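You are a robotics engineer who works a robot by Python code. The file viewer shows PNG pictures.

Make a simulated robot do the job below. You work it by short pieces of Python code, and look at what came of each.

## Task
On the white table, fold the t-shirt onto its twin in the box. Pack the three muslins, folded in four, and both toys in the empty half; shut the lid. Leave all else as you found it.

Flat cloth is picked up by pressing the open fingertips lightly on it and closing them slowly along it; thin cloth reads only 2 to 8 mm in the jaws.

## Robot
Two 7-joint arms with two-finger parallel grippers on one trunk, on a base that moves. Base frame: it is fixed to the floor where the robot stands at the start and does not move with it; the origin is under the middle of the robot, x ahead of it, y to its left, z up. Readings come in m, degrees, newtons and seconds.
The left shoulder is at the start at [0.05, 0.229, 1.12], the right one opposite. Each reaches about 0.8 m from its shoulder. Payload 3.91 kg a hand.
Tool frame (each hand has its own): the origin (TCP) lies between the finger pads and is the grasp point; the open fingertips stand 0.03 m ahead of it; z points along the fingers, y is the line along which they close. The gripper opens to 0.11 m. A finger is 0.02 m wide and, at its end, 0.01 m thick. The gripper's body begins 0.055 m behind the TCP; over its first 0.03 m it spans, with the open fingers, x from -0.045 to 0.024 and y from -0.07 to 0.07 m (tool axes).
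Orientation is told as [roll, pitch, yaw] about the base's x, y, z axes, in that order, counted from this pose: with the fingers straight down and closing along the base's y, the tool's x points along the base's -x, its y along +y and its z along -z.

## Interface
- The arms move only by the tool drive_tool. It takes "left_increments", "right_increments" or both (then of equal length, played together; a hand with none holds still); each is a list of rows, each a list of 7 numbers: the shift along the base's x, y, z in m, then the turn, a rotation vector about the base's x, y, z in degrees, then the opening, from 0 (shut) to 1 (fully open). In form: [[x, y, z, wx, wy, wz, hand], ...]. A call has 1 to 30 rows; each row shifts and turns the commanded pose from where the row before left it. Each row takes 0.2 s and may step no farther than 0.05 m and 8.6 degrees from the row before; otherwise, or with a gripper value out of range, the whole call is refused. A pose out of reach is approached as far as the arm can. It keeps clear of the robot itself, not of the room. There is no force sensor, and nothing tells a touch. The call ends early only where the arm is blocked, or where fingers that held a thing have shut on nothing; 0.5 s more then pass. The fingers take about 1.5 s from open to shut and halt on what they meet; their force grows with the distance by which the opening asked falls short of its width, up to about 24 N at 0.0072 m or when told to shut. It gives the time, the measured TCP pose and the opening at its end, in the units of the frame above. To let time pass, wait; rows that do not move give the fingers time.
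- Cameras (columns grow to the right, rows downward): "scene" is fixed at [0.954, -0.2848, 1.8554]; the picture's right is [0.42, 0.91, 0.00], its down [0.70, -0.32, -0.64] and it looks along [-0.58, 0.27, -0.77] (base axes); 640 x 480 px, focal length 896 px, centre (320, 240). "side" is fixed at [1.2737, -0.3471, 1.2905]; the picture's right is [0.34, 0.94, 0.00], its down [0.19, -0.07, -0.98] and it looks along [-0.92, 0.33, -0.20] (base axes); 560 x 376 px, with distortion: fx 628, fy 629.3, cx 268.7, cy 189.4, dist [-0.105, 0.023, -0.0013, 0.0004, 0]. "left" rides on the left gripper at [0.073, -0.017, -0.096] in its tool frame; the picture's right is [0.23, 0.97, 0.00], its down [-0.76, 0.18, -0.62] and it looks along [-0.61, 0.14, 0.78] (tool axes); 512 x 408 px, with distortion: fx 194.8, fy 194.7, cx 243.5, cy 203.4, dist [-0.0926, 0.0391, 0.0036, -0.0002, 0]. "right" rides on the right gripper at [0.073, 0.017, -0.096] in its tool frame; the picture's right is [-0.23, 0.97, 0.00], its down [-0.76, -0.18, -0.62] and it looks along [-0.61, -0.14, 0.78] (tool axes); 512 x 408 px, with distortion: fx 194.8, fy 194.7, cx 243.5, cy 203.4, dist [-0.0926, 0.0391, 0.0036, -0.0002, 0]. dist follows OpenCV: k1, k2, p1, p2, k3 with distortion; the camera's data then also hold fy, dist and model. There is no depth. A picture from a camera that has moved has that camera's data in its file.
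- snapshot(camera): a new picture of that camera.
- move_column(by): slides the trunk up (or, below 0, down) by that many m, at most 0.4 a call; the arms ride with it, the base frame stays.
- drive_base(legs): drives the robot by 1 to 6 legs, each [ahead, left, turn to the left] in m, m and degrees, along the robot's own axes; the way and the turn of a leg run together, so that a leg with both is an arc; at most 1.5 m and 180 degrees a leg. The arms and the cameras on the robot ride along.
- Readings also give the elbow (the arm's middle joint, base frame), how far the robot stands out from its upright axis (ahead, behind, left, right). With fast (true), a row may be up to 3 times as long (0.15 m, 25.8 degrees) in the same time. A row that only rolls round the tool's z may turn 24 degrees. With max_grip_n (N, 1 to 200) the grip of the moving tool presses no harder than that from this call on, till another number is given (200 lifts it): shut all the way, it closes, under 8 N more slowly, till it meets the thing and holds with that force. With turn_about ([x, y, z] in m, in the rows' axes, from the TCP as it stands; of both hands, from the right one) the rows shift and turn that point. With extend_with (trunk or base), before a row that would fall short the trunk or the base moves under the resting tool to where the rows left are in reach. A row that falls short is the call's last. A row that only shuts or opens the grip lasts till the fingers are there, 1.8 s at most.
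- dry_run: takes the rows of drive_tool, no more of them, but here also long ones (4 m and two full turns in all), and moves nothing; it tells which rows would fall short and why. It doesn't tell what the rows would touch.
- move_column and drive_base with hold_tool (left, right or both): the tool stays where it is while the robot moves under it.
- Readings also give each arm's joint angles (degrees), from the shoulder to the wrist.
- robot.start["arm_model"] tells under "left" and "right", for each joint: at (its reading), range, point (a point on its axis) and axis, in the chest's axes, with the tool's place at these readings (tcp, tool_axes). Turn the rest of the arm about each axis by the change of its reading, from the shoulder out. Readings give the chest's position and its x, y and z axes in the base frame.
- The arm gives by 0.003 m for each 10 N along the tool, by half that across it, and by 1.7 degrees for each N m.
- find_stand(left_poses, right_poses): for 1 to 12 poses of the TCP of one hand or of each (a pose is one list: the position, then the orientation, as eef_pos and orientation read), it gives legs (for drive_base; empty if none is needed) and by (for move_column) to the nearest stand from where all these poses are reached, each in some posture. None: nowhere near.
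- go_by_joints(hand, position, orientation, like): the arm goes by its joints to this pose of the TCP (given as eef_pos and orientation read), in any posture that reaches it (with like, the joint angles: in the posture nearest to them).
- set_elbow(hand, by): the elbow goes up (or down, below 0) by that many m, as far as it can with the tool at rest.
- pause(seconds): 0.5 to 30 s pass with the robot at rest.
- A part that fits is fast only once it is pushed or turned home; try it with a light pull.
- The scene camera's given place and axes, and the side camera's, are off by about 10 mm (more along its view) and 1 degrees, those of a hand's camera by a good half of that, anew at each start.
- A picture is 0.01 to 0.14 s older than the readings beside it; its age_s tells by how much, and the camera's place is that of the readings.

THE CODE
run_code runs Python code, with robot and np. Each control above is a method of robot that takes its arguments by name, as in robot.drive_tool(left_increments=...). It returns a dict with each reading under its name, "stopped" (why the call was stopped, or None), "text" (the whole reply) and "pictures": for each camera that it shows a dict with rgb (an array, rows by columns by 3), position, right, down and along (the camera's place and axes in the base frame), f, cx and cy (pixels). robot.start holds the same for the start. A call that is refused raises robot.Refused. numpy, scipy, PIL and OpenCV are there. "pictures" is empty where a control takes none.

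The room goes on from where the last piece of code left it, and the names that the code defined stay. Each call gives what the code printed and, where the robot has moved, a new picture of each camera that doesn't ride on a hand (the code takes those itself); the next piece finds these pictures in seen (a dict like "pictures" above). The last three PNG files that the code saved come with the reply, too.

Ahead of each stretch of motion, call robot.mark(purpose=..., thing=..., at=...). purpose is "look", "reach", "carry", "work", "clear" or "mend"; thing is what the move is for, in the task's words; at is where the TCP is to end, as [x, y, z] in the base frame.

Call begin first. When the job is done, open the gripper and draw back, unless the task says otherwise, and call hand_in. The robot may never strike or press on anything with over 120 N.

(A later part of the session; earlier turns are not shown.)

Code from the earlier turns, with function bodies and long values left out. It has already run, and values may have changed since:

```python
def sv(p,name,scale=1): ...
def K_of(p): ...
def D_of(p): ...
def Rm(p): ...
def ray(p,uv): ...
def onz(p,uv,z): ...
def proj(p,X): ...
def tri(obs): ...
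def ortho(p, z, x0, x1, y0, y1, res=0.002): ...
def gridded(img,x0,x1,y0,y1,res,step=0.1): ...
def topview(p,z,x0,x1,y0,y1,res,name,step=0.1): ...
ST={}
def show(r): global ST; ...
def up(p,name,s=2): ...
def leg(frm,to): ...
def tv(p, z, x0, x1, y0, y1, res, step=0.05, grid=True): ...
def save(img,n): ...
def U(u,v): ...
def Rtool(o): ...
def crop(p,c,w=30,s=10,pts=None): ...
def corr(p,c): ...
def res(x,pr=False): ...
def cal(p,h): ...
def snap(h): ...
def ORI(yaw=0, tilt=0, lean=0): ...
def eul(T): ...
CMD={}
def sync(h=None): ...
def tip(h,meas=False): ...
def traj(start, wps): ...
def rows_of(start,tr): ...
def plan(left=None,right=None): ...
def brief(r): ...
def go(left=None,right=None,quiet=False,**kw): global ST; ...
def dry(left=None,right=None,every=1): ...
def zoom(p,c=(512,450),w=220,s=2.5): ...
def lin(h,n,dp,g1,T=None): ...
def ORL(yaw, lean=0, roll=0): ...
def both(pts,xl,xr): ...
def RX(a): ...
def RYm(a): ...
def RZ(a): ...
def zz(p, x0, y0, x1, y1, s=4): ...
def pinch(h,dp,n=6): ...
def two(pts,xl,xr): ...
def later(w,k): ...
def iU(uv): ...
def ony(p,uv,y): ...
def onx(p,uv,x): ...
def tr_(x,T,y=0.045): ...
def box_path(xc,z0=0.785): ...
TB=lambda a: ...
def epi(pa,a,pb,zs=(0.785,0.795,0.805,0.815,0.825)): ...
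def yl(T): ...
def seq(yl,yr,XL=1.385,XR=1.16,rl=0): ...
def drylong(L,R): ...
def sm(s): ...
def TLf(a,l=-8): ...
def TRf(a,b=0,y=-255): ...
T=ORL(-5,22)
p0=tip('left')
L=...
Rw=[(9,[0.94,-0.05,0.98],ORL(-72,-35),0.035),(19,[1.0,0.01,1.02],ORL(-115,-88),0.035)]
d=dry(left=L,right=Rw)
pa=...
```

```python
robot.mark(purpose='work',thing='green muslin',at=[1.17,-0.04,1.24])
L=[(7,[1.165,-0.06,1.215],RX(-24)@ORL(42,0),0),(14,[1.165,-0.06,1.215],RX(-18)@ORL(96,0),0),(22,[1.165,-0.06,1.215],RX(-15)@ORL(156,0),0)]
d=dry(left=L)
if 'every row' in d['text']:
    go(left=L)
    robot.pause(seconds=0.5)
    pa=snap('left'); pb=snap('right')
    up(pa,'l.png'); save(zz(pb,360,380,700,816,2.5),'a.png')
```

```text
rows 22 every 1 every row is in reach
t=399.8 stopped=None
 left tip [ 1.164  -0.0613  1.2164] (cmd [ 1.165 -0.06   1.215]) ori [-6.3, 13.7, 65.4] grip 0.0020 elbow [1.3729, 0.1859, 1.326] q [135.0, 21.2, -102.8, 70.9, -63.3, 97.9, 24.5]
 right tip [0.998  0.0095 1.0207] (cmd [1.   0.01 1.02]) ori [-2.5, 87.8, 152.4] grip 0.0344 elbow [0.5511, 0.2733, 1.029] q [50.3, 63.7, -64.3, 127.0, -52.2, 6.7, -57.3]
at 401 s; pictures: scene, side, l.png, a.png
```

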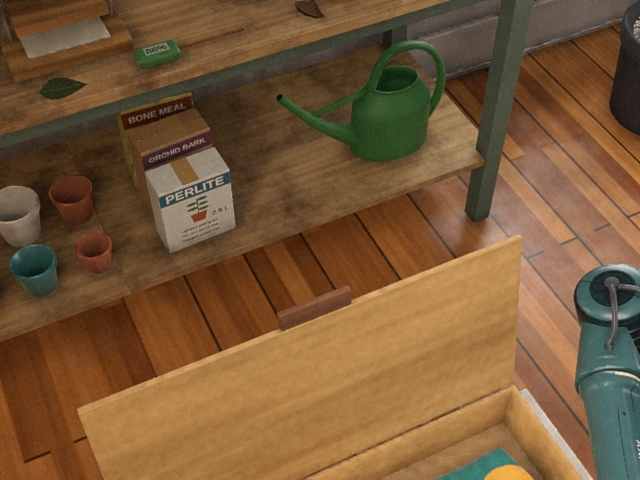

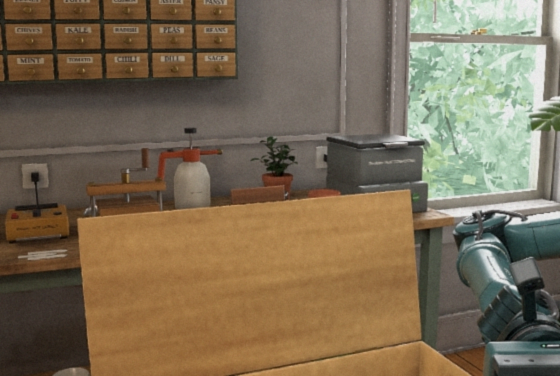

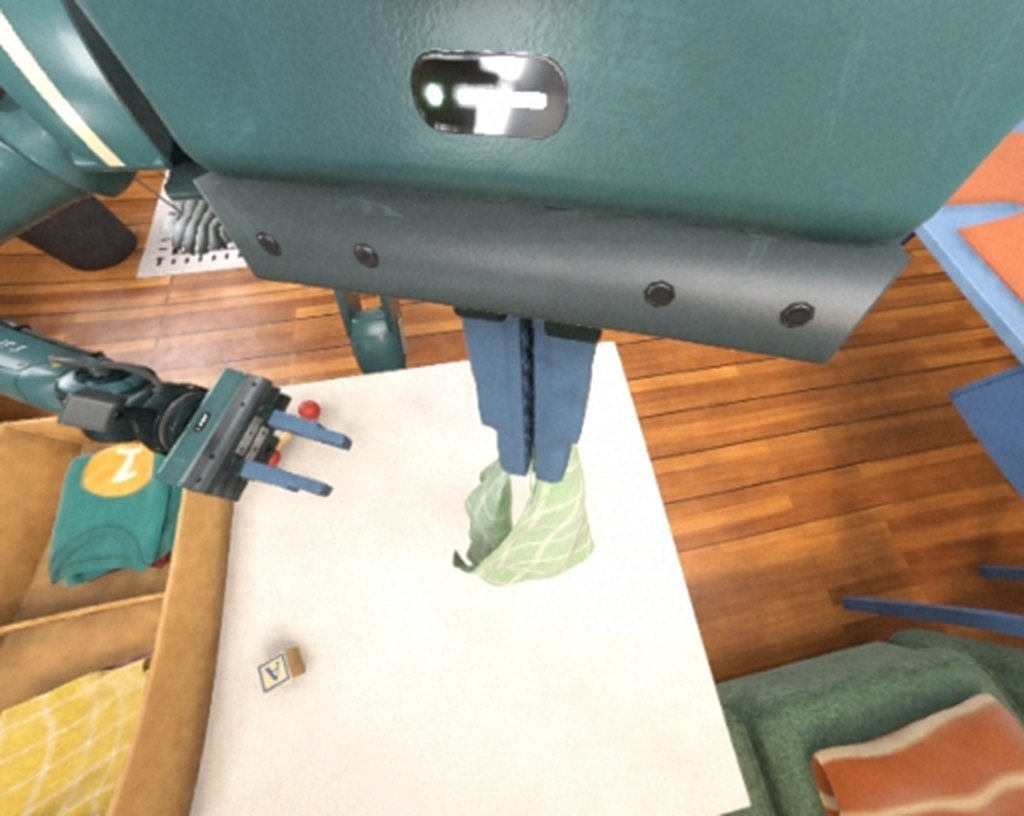

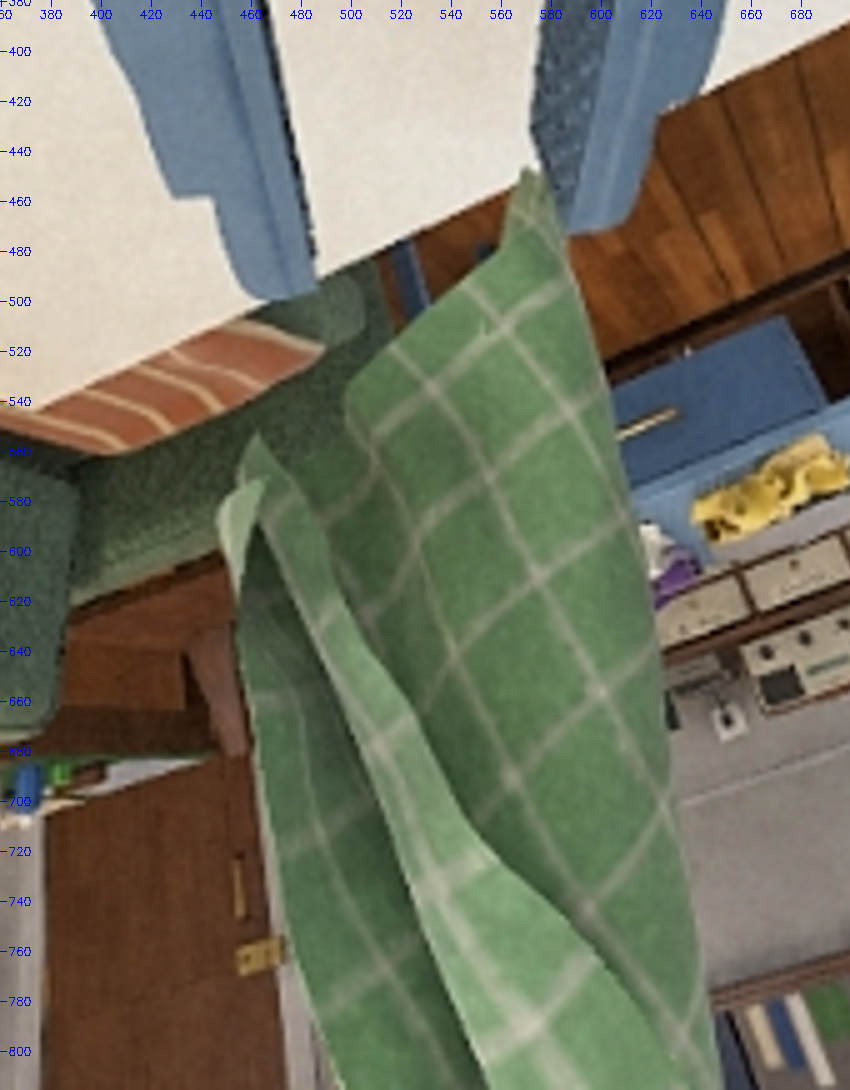

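```python
save(zz(pa,430,430,610,600,6),'a.png'); save(zz(pb,420,520,560,700,6),'b.png')
print(tri([(pa,U(457,551)),(pb,U(466,571))]),tri([(pa,U(454,565)),(pb,U(447,586))]))
print(pa['position'],pb['position'])
```

```text
(array([ 1.10102443, -0.07749312,  1.01219435]), [4.8, 6.2]) (array([ 1.09734926, -0.08914262,  1.0180647 ]), [5.4, 7.0])
[ 1.14872466 -0.102176    1.36120559] [0.88413614 0.04332174 1.09817195]
at 401 s; pictures: a.png, b.png
```

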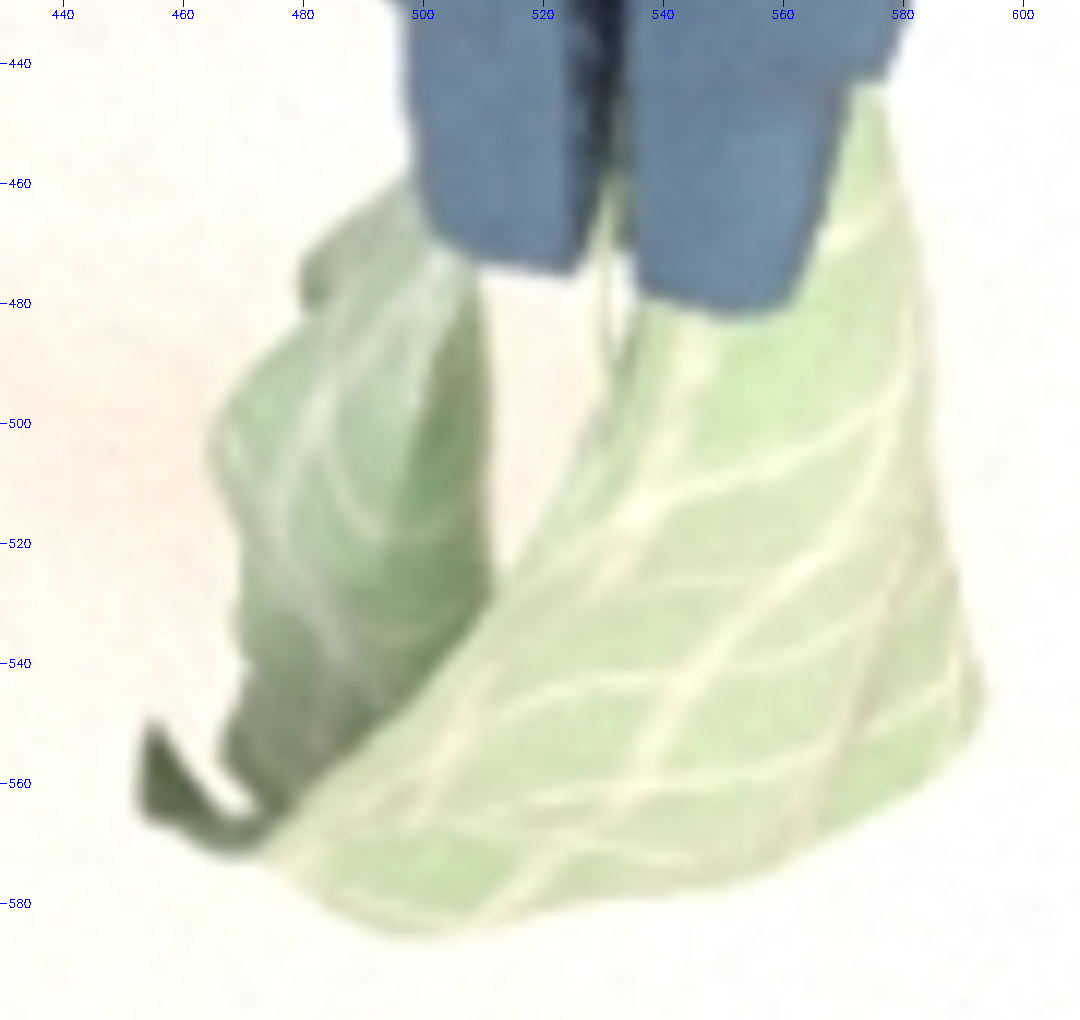

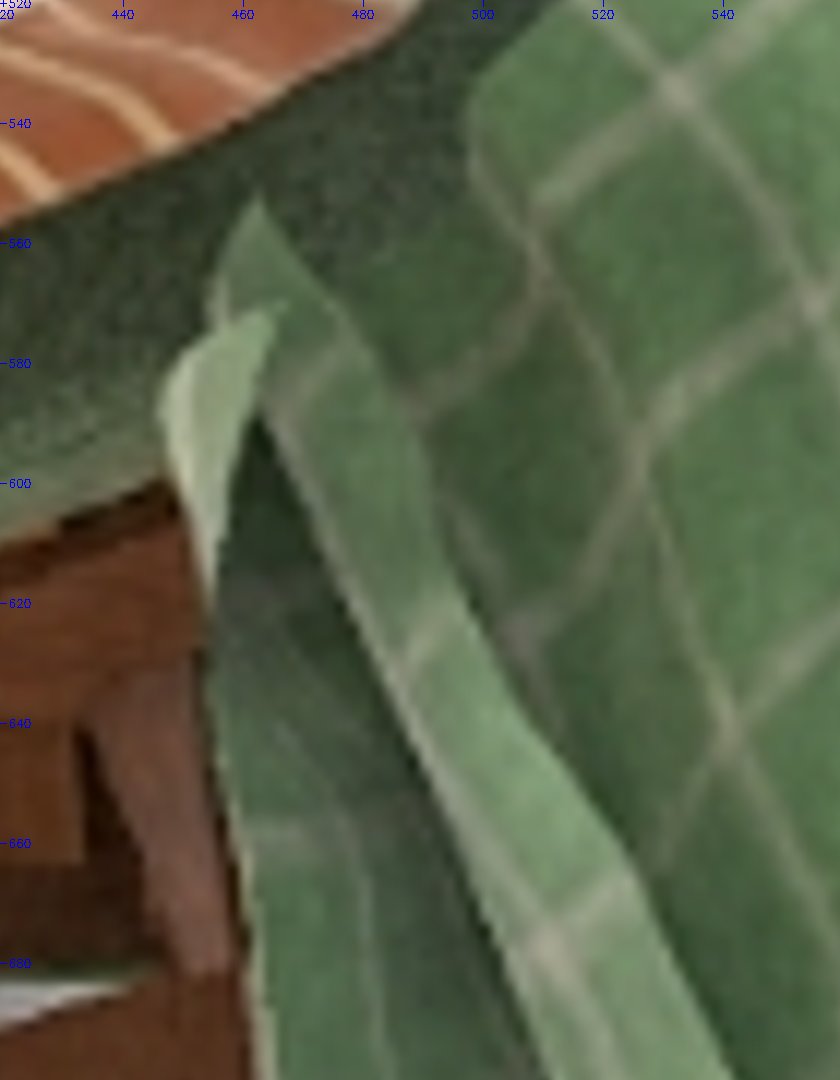

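```python
pb1=pb
TR=ORL(-145,-88); f=TR[:,2]; print(f.round(3))
Cg=np.array([1.098,-0.086,1.014])
robot.mark(purpose='reach',thing='green muslin',at=[1.085,-0.07,1.025])
Rw=[(7,Cg-0.05*f+[0,0,0.012],TR,0.03)]
d=dry(right=Rw)
if 'every row' in d['text']:
    go(right=Rw)
    pa=snap('left'); pb=snap('right')
    save(zz(pa,380,430,610,600,5),'a.png'); save(zz(pb,420,400,680,700,3.6),'b.png')
```

```text
[ 0.573 -0.819 -0.035]
rows 7 every 1 every row is in reach
t=402.9 stopped=None
 left tip [ 1.1638 -0.0612  1.2164] (cmd [ 1.165 -0.06   1.215]) ori [-6.3, 13.7, 65.2] grip 0.0020 elbow [1.3729, 0.1859, 1.326] q [135.1, 21.1, -102.8, 70.8, -63.3, 98.0, 24.2]
 right tip [ 1.0675 -0.0453  1.0288] (cmd [ 1.0693 -0.0451  1.0277]) ori [2.0, 88.0, 127.2] grip 0.0316 elbow [0.6472, 0.1401, 1.0997] q [86.8, 37.7, -104.7, 128.7, -17.4, -57.7, -78.0]
at 403 s; pictures: scene, side, a.png, b.png
```

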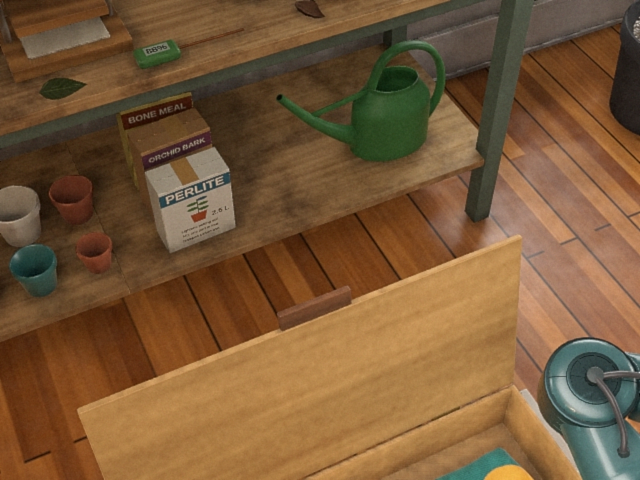

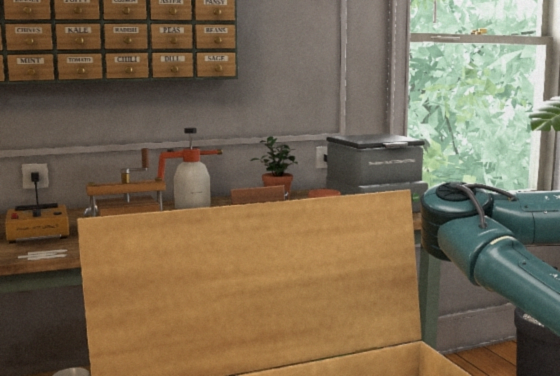

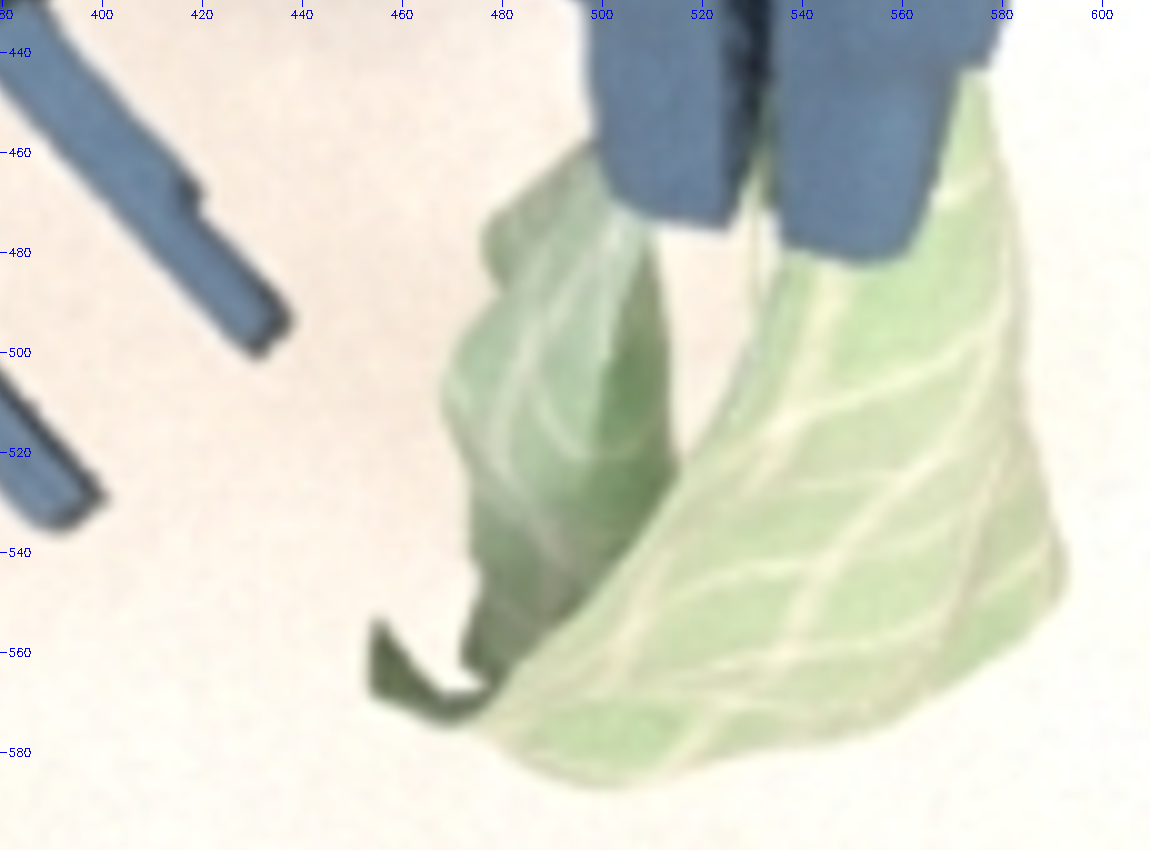

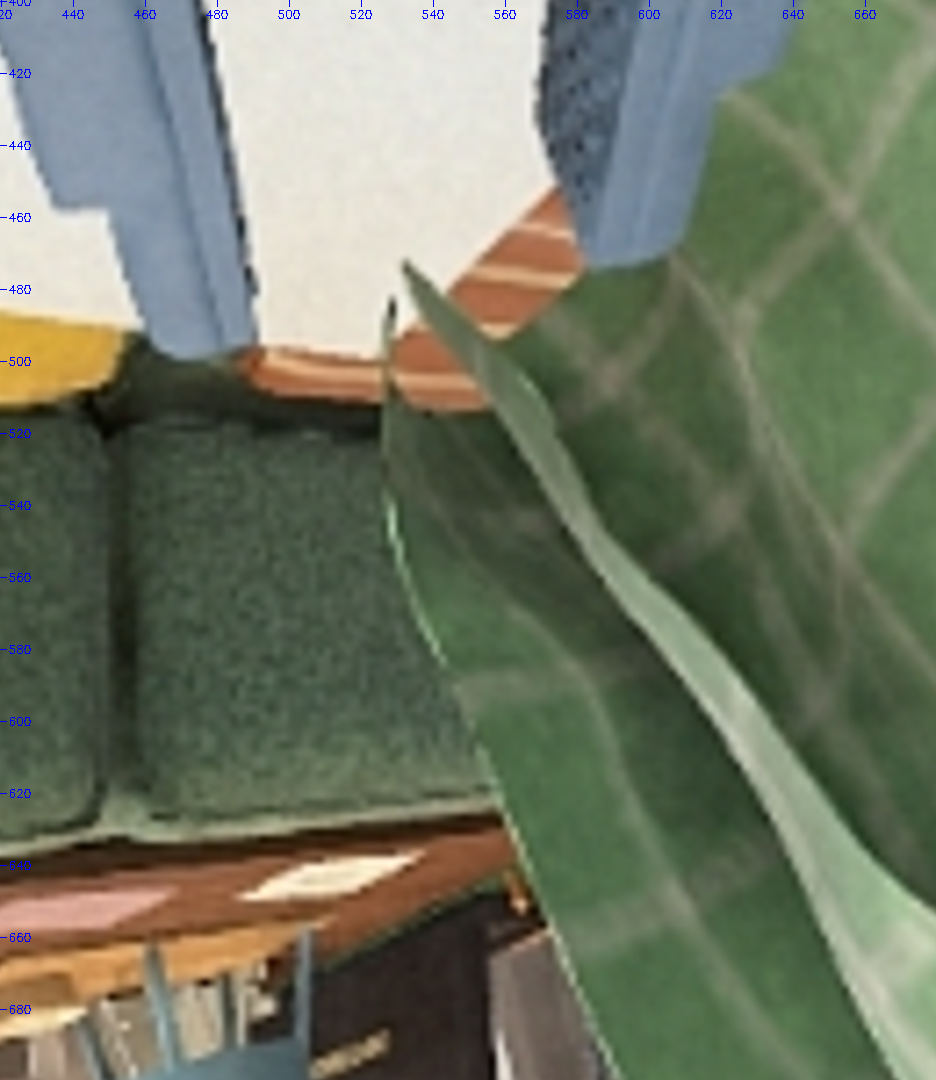

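```python
t0=tip('right',True); Tm=Rtool(ST['right_orientation'])
for nm,a,b,c in [('c1',(466,571),(529,483),(455,554)),('c1 hem',(456,612),(530,548),(455,568)),('c1 stripe',(460,658),(547,591),None),('c2',(463,552),(532,472),(472,562)),('c2 stripe',(477,576),(558,497),None)]:
    P,e=tri([(pb1,U(*a)),(pb,U(*b))]); print(nm,P.round(4),e,'tool',(Tm.T@(P-t0)).round(4))
    if c: 
        P,e=tri([(pa,U(*c)),(pb,U(*b))]); print('   LR',P.round(4),e,'tool',(Tm.T@(P-t0)).round(4))
for a,b in [((399,530),(491,496)),((431,500),(581,473))]:
    P,e=tri([(pa,U(*a)),(pb,U(*b))]); print('finger',e,(Tm.T@(P-t0)).round(4))
```

```text
c1 [ 1.094  -0.0827  1.0139] [0.6, 0.8] tool [-0.0132 -0.0001  0.0464]
   LR [ 1.0983 -0.0778  1.0148] [4.3, 7.2] tool [-0.0124 -0.0064  0.0448]
c1 hem [ 1.0979 -0.0968  1.0368] [3.4, 4.1] tool [0.0101 0.0048 0.0593]
   LR [ 1.1002 -0.0903  1.0414] [4.8, 7.7] tool [ 0.0145 -0.0008  0.0552]
c1 stripe [ 1.1035 -0.1001  1.0585] [1.1, 1.3] tool [0.032  0.0022 0.0645]
c2 [ 1.108  -0.0928  0.9965] [2.1, 2.6] tool [-0.0301 -0.0058  0.0632]
   LR [ 1.11   -0.0862  1.0012] [4.3, 6.8] tool [-0.0255 -0.0112  0.0589]
c2 stripe [ 1.1201 -0.0915  1.0112] [2.1, 2.6] tool [-0.0152 -0.0164  0.0687]
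finger [4.7, 10.1] [0.0113 0.0118 0.002 ]
finger [4.7, 10.3] [ 0.0098 -0.0217  0.0027]
at 403 s; pictures: none, as the robot has not moved
```

```python
p0=tip('right'); T=CMD['right'][1]
p1=p0+T@np.array([-0.003,0.002,0.066])
Rw=[(2,p0+T@np.array([-0.002,0.002,0.03]),None,0.021),(5,p1,None,0.02),(8,p1+T[:,2]*0.0005,None,0),(9,p1+T[:,2]*0.001,None,0)]
go(right=Rw)
pa=snap('left'); pb=snap('right')
save(zz(pa,380,430,610,620,5),'a.png'); save(zz(pb,420,380,680,700,3.4),'b.png')
```

```text
t=405.9 stopped=None
 left tip [ 1.164  -0.0613  1.2163] (cmd [ 1.165 -0.06   1.215]) ori [-6.3, 13.7, 65.2] grip 0.0020 elbow [1.373, 0.1861, 1.3268] q [135.0, 21.2, -102.8, 71.1, -63.3, 97.8, 24.4]
 right tip [ 1.1046 -0.1011  1.0232] (cmd [ 1.106  -0.101   1.0224]) ori [1.1, 88.0, 126.3] grip 0.0016 elbow [0.6879, 0.117, 1.1] q [86.8, 29.1, -103.7, 114.0, -16.5, -51.7, -75.4]
at 406 s; pictures: scene, side, a.png, b.png
```

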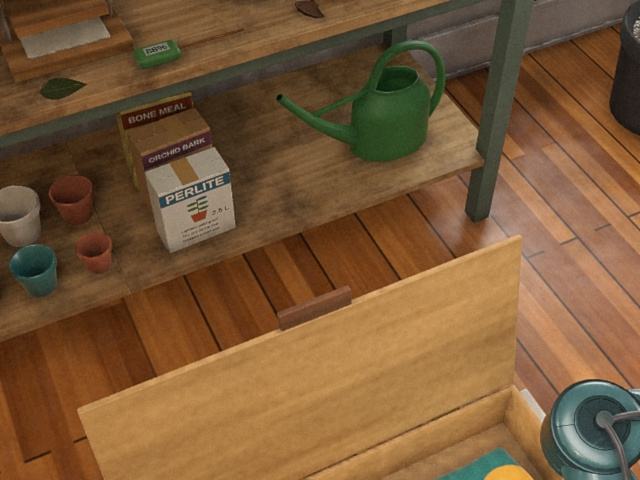

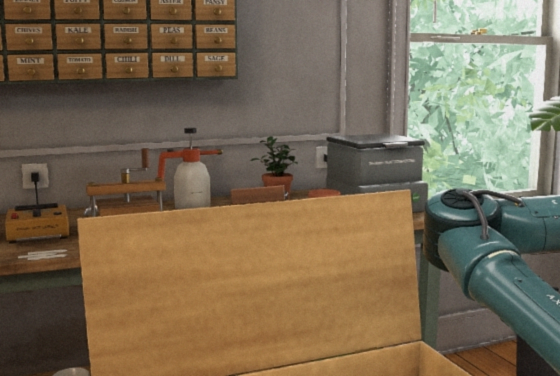

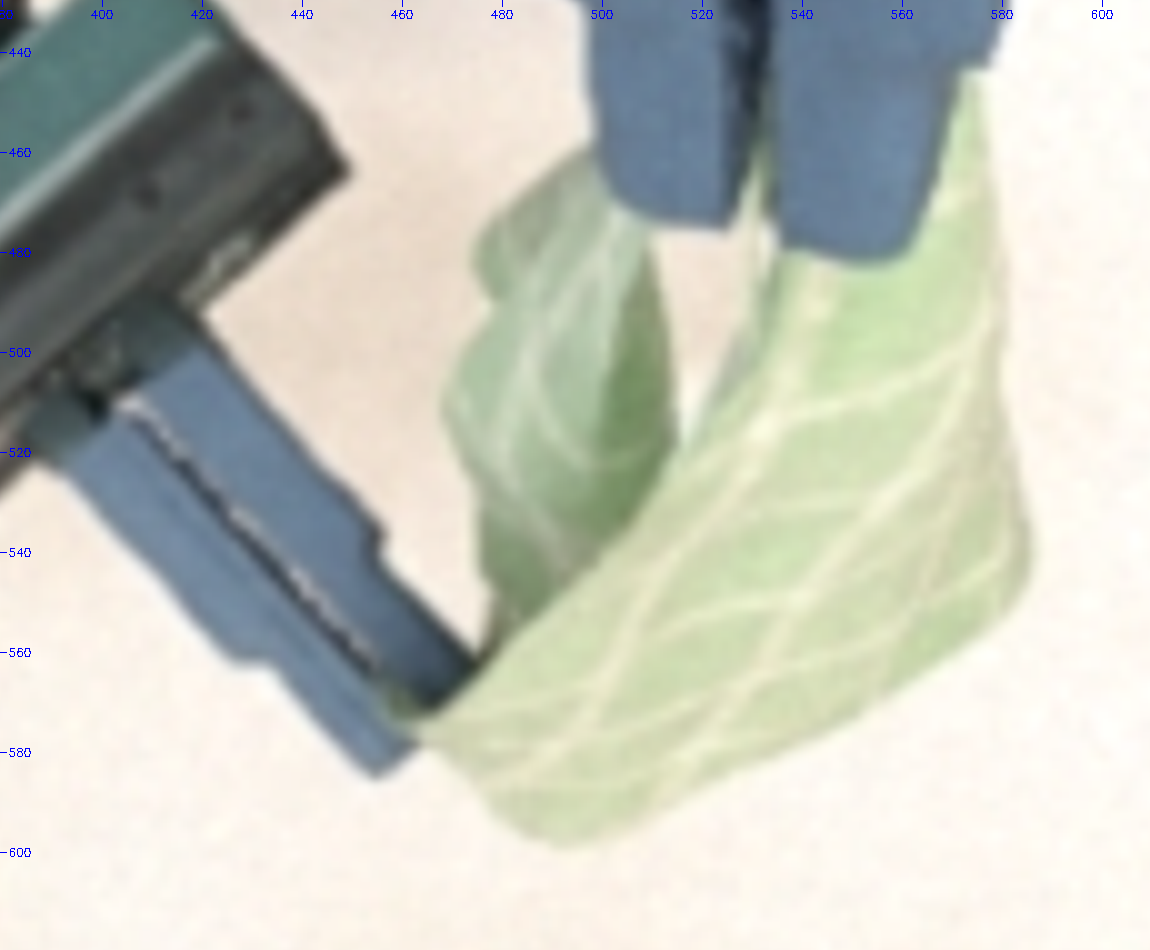

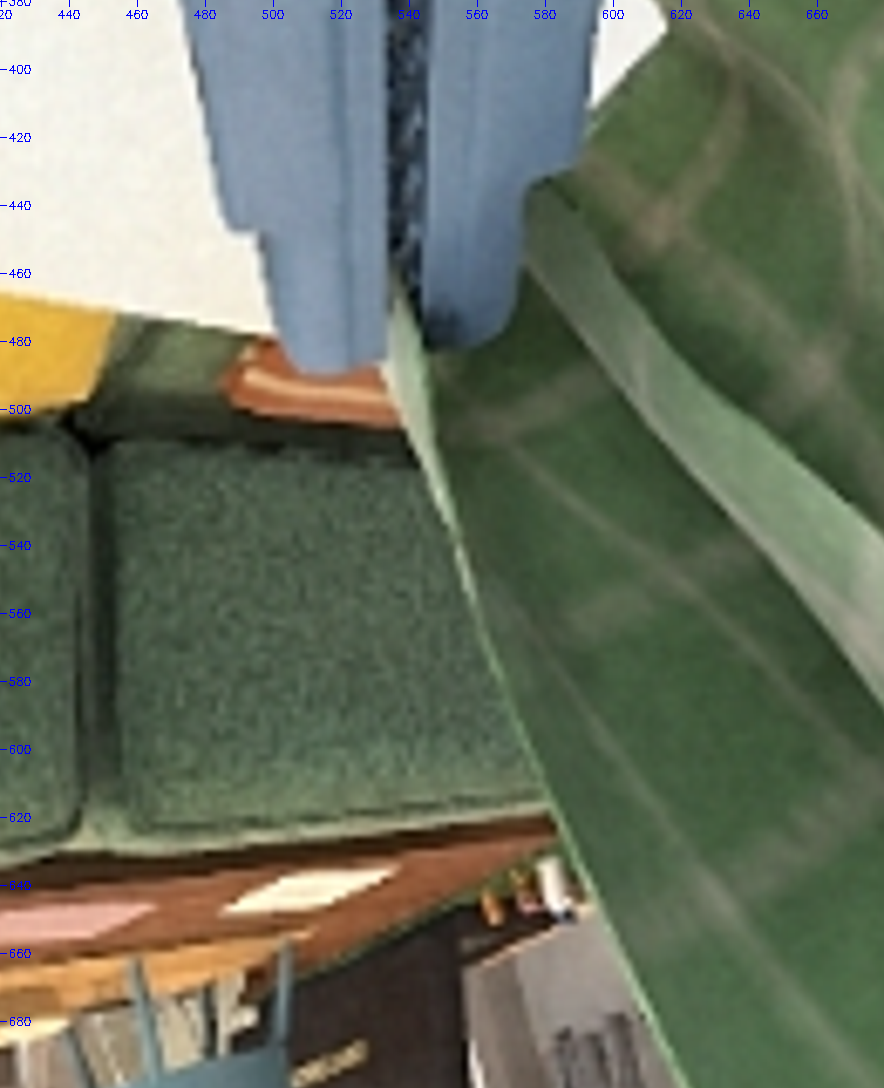

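```python
pR0=tip('right'); pL0=tip('left'); N=24
L=[];Rw=[]
def Rr(s):
    yaw=np.interp(s,[0,0.35,1],[-145,-95,-105]); ln=np.interp(s,[0,0.25,1],[-88,-80,0]); rx=np.interp(s,[0,0.4,1],[0,0,-24])
    return RX(rx)@ORL(yaw,ln)
for i in range(2,N+1,2):
    s=i/N
    pR=np.array([1.106-0.056*sm(min(1,s*1.6)),-0.101+0.05*sm(s),1.022+0.193*sm(s)])
    ph=np.radians(20+140*sm(s)); az=np.radians(34-20*np.sin(np.pi*s))
    Lg=0.203-0.008*np.sin(np.pi*s)
    rel=Lg*np.array([np.sin(ph)*np.cos(az),np.sin(ph)*np.sin(az),np.cos(ph)])
    Rw.append((i,pR,Rr(s),0))
    L.append((i,pR+rel,RX(-15*(1-s))@ORL(156-36*s,-78*s),0))
print([ (l[1].round(3),r[1].round(3)) for l,r in zip(L,Rw)][::2])
d=dry(left=L,right=Rw)
Ls,Rs=seq(90,-90)
Ls=[(p,T@RX(0),) for p,T in Ls]
LL=[(p,T) for _,p,T,_ in L]+[([1.25,0.02,1.03],ORL(100,-50))]+[(p,RYm(12)@T) for p,T in Ls]
RR=[(p,T) for _,p,T,_ in Rw]+[([1.10,0.02,1.15],RX(-10)@ORL(-95,-5))]+[(p,RYm(-12)@T) for p,T in Rs]
drylong(LL,RR)
```

```text
[(array([ 1.171, -0.063,  1.211]), array([ 1.103, -0.1  ,  1.026])), (array([ 1.21 , -0.048,  1.199]), array([ 1.086, -0.093,  1.052])), (array([ 1.245, -0.035,  1.153]), array([ 1.065, -0.082,  1.095])), (array([ 1.231, -0.023,  1.084]), array([ 1.051, -0.07 ,  1.142])), (array([ 1.174, -0.014,  1.038]), array([ 1.05 , -0.059,  1.185])), (array([ 1.118, -0.015,  1.026]), array([ 1.05 , -0.052,  1.211]))]
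rows 24 every 1 every row is in reach
every row is in reach
at 408 s; pictures: scene, side
```

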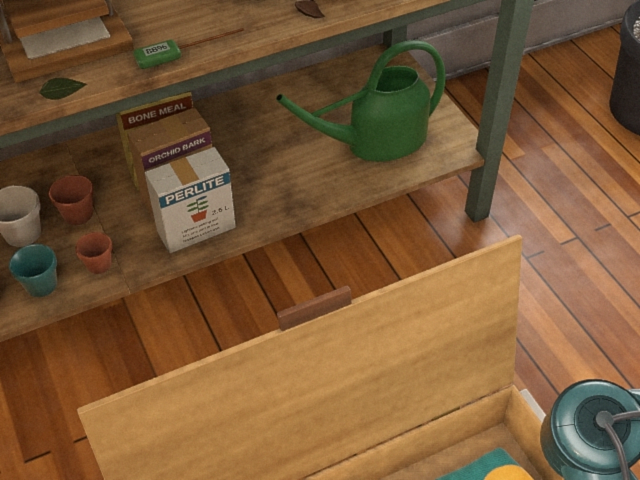

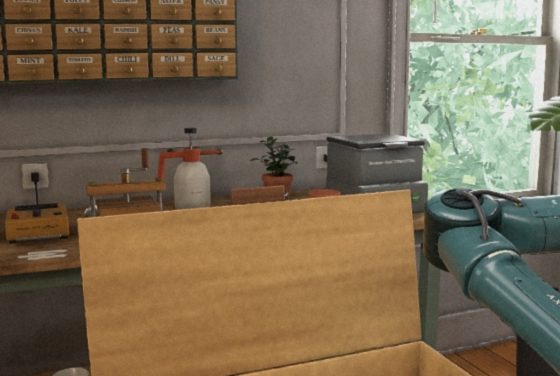

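```python
robot.mark(purpose='work',thing='green muslin',at=[1.05,-0.04,1.24])
go(left=L,right=Rw)
pa=snap('left'); pb=snap('right')
up(pa,'l.png'); up(pb,'r.png')
```

```text
t=412.8 stopped=None
 left tip [ 1.1063 -0.013   1.0262] (cmd [ 1.1076 -0.0122  1.0242]) ori [0.1, 78.4, 30.0] grip 0.0020 elbow [1.5499, 0.246, 1.112] q [88.1, 64.2, -98.2, 127.1, -132.6, 5.2, 36.4]
 right tip [ 1.0485 -0.0512  1.2161] (cmd [ 1.05  -0.051  1.215]) ori [23.2, 5.9, 166.0] grip 0.0016 elbow [0.82, 0.229, 1.381] q [149.2, 3.3, -121.8, 71.2, -46.7, 79.1, -21.6]
at 413 s; pictures: scene, side, l.png, r.png
```

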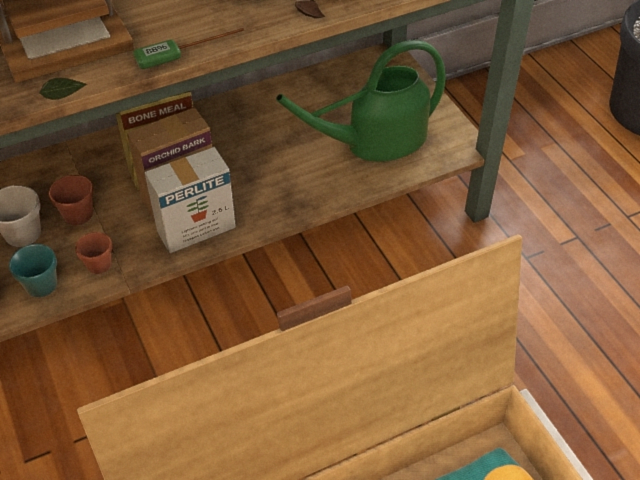

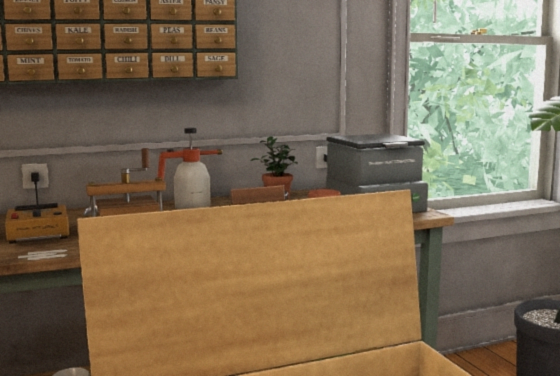

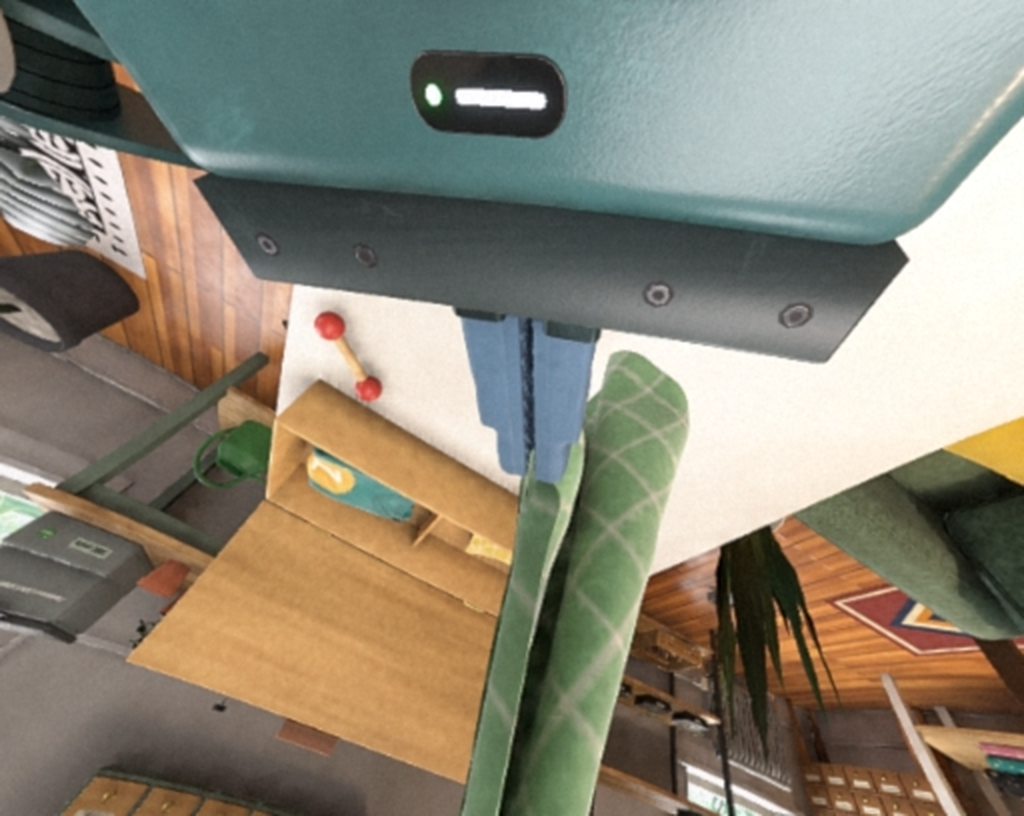

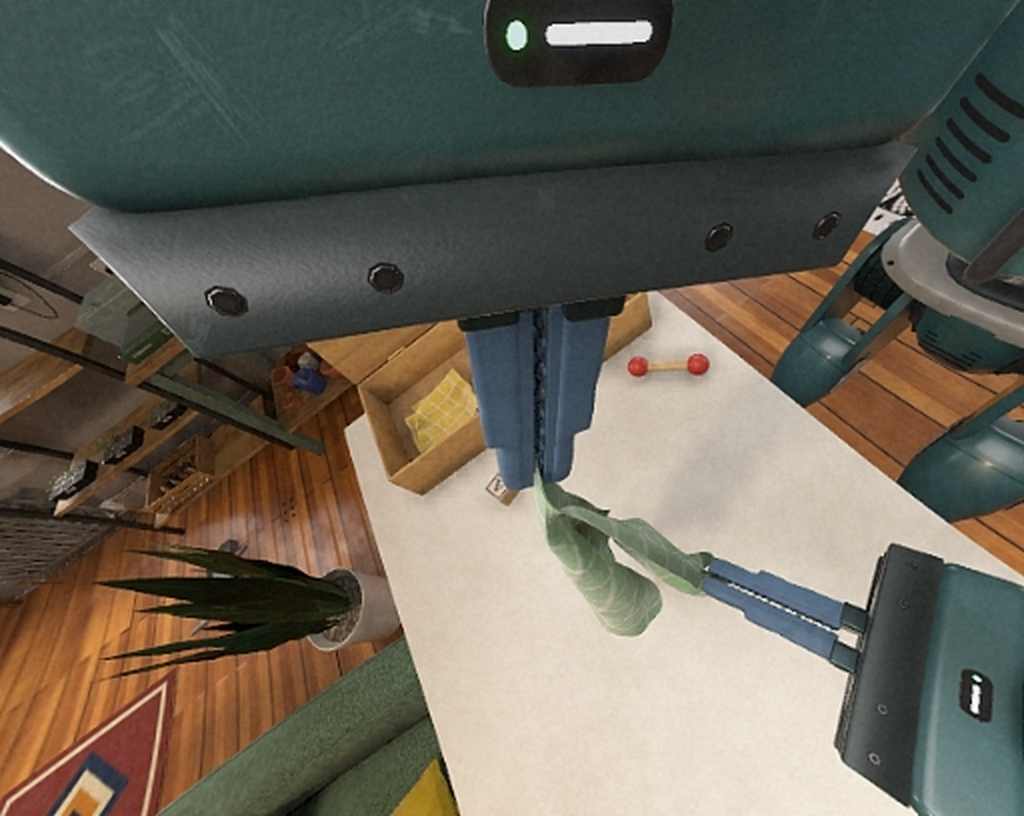

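```python
save(zz(pb,600,500,780,660,5.5),'a.png'); save(zz(pa,470,380,640,600,4.5),'b.png')
```

```text
at 413 s; pictures: a.png, b.png
```

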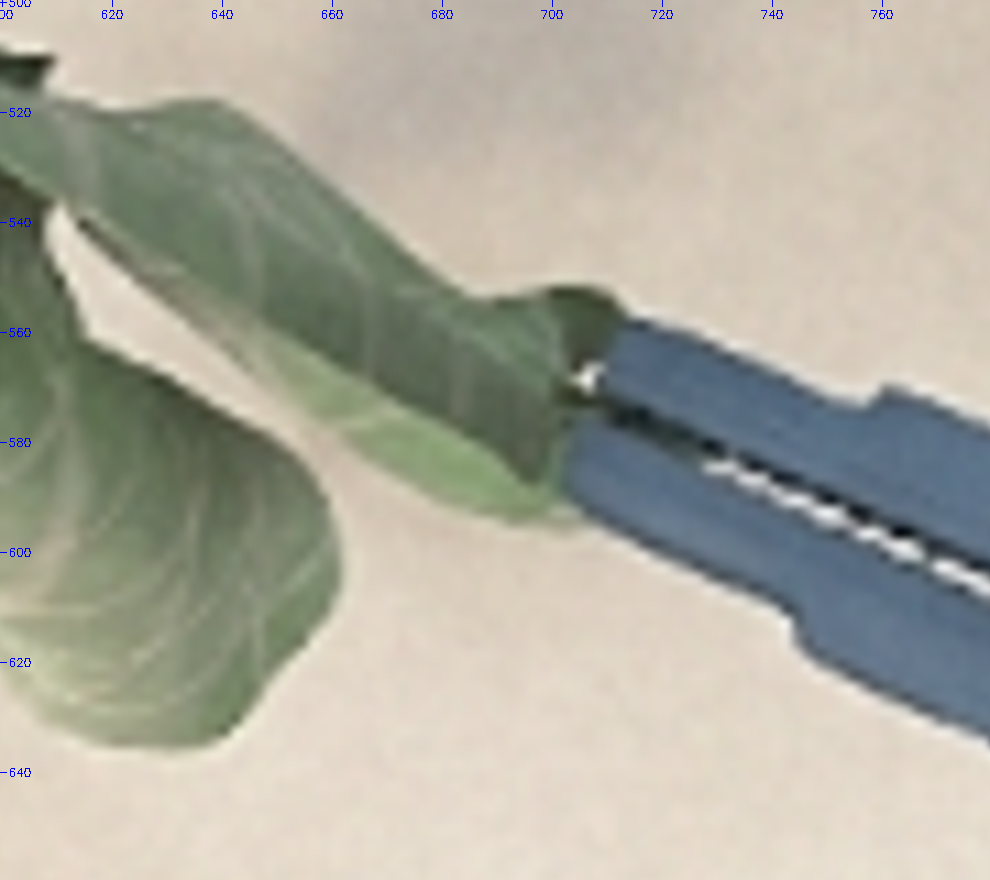

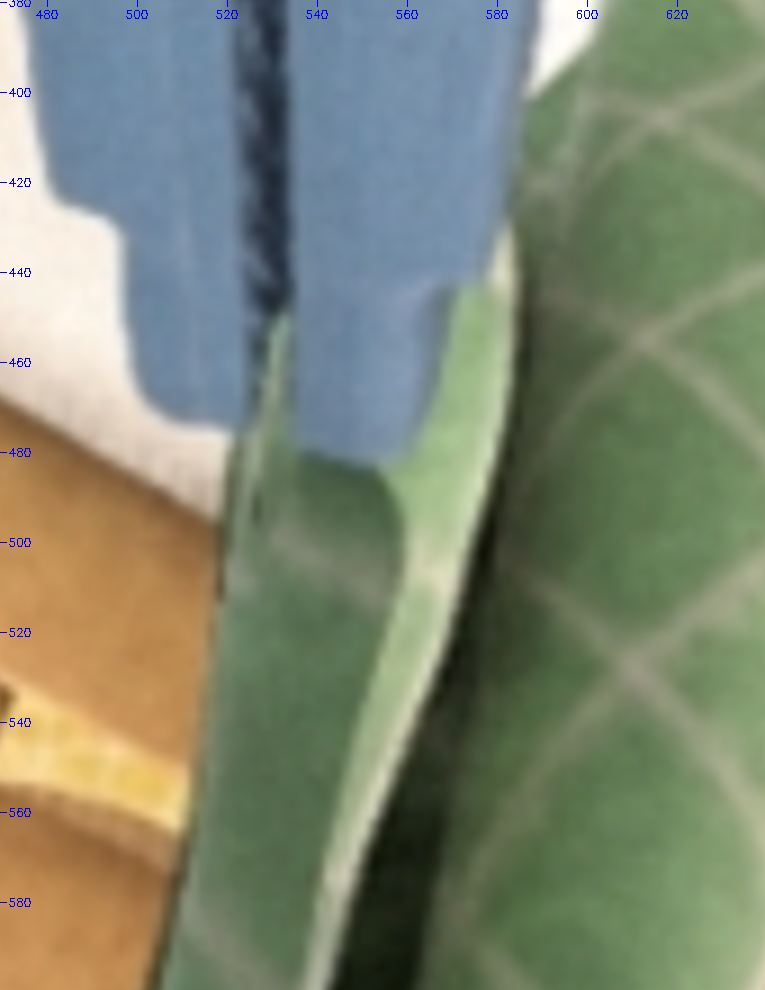

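```python
robot.mark(purpose='reach',thing='green muslin',at=[1.17,0.02,0.99])
L=[(2,[1.108,-0.012,1.022],None,0.016),(4,[1.125,0.0,1.012],ORL(119,-82),0.028),(7,[1.145,0.008,0.99],ORL(116,-88),0.03)]
d=dry(left=L)
if 'every row' in d['text']:
    go(left=L)
    robot.pause(seconds=0.6)
    pa=snap('left'); pb=snap('right')
    save(zz(pb,500,440,820,700,3.4),'a.png'); save(zz(pa,380,330,740,816,2.3),'b.png')
```

```text
rows 7 every 1 every row is in reach
t=416.4 stopped=None
 left tip [1.1425 0.0071 0.9922] (cmd [1.145 0.008 0.99 ]) ori [0.1, 87.9, 25.8] grip 0.0284 elbow [1.5651, 0.2821, 1.089] q [76.9, 70.8, -100.1, 123.4, -139.5, -16.6, 31.6]
 right tip [ 1.0483 -0.0513  1.2164] (cmd [ 1.05  -0.051  1.215]) ori [23.2, 6.0, 166.0] grip 0.0016 elbow [0.82, 0.229, 1.381] q [149.3, 3.4, -121.7, 71.3, -46.6, 79.0, -21.6]
at 417 s; pictures: scene, side, a.png, b.png
```

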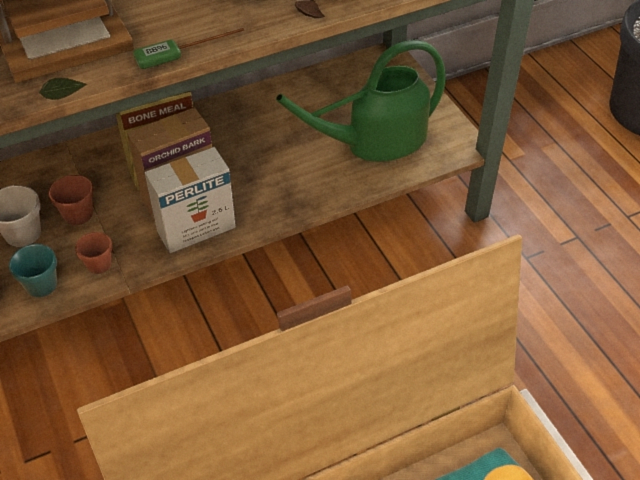

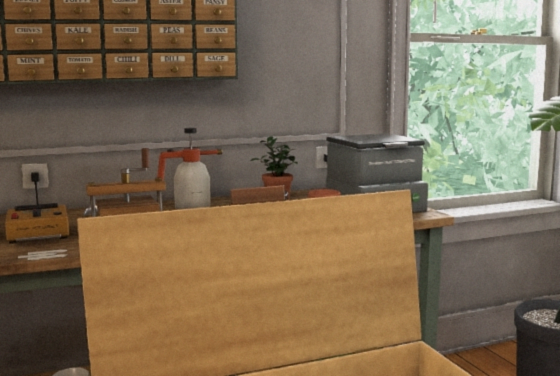

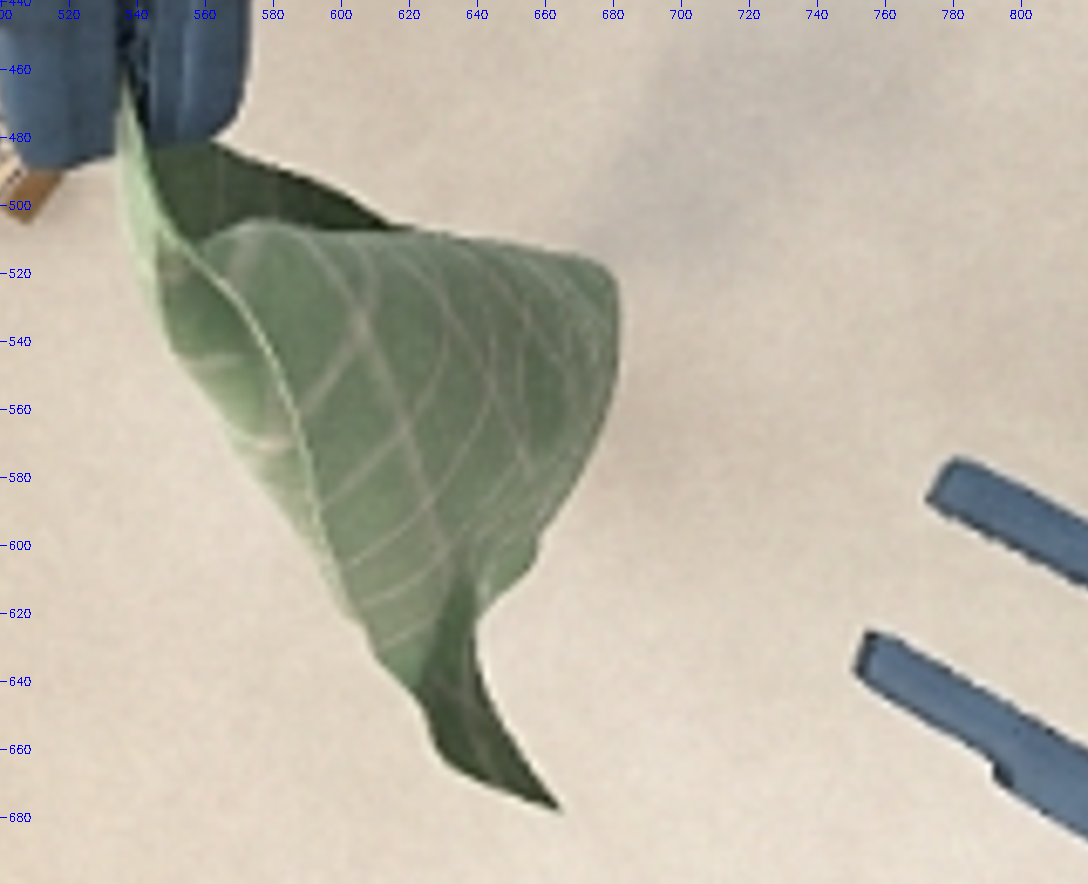

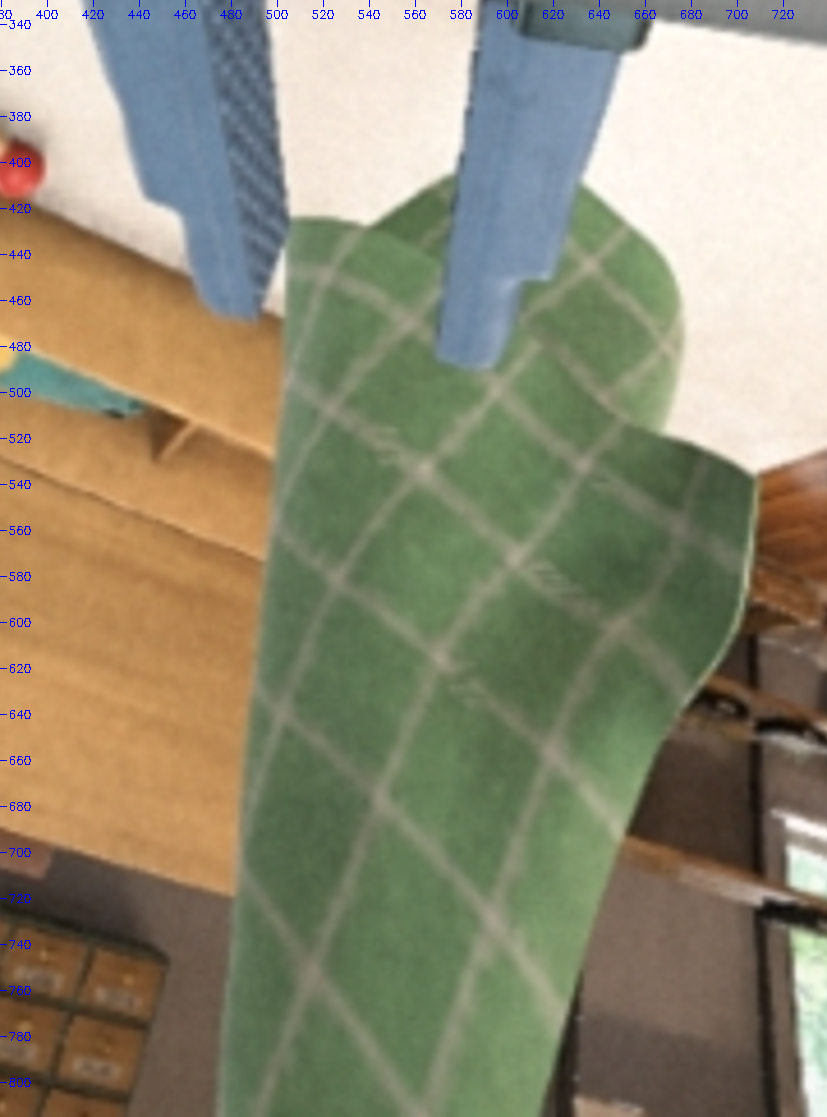

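```python
pa1=pa
for nm,a,b in [('tip',(665,679),(709,537)),('hem',(629,661),(702,590)),('hem2',(622,642),(678,633)),('edge2',(640,630),(655,515))]:
    print(nm,tri([(pb,U(*a)),(pa,U(*b))]))
```

```text
tip (array([ 1.14492955, -0.08548589,  0.98940374]), [3.6, 5.8])
hem (array([ 1.12273273, -0.10026251,  1.00424354]), [2.3, 3.5])
hem2 (array([ 1.1107259 , -0.09473252,  1.02360513]), [1.3, 1.9])
edge2 (array([ 1.10860201, -0.08409418,  0.96624327]), [3.3, 4.9])
at 417 s; pictures: none, as the robot has not moved
```

```python
TL=ORL(107,-74); f=TL[:,2]
Cc=np.array([1.147,-0.082,0.991])
L=[(3,[1.185,-0.02,0.998],ORL(112,-82),0.03),(7,Cc-0.03*f,TL,0.032)]
d=dry(left=L)
if 'every row' in d['text']:
    go(left=L)
    pa=snap('left'); pb=snap('right')
    save(zz(pb,560,540,820,816,3.6),'a.png'); save(zz(pa,420,380,660,700,3.3),'b.png')
```

```text
rows 7 every 1 every row is in reach
t=420.4 stopped=None
 left tip [ 1.1729 -0.0737  0.9999] (cmd [ 1.1746 -0.0736  0.9993]) ori [0.3, 74.1, 17.4] grip 0.0312 elbow [1.5239, 0.218, 1.184] q [114.1, 54.7, -133.8, 99.5, -160.9, -34.8, 68.7]
 right tip [ 1.0484 -0.0512  1.2164] (cmd [ 1.05  -0.051  1.215]) ori [23.2, 6.0, 166.0] grip 0.0016 elbow [0.8189, 0.2291, 1.38] q [149.1, 3.5, -121.4, 71.2, -46.9, 79.2, -21.5]
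at 420 s; pictures: scene, side, a.png, b.png
```

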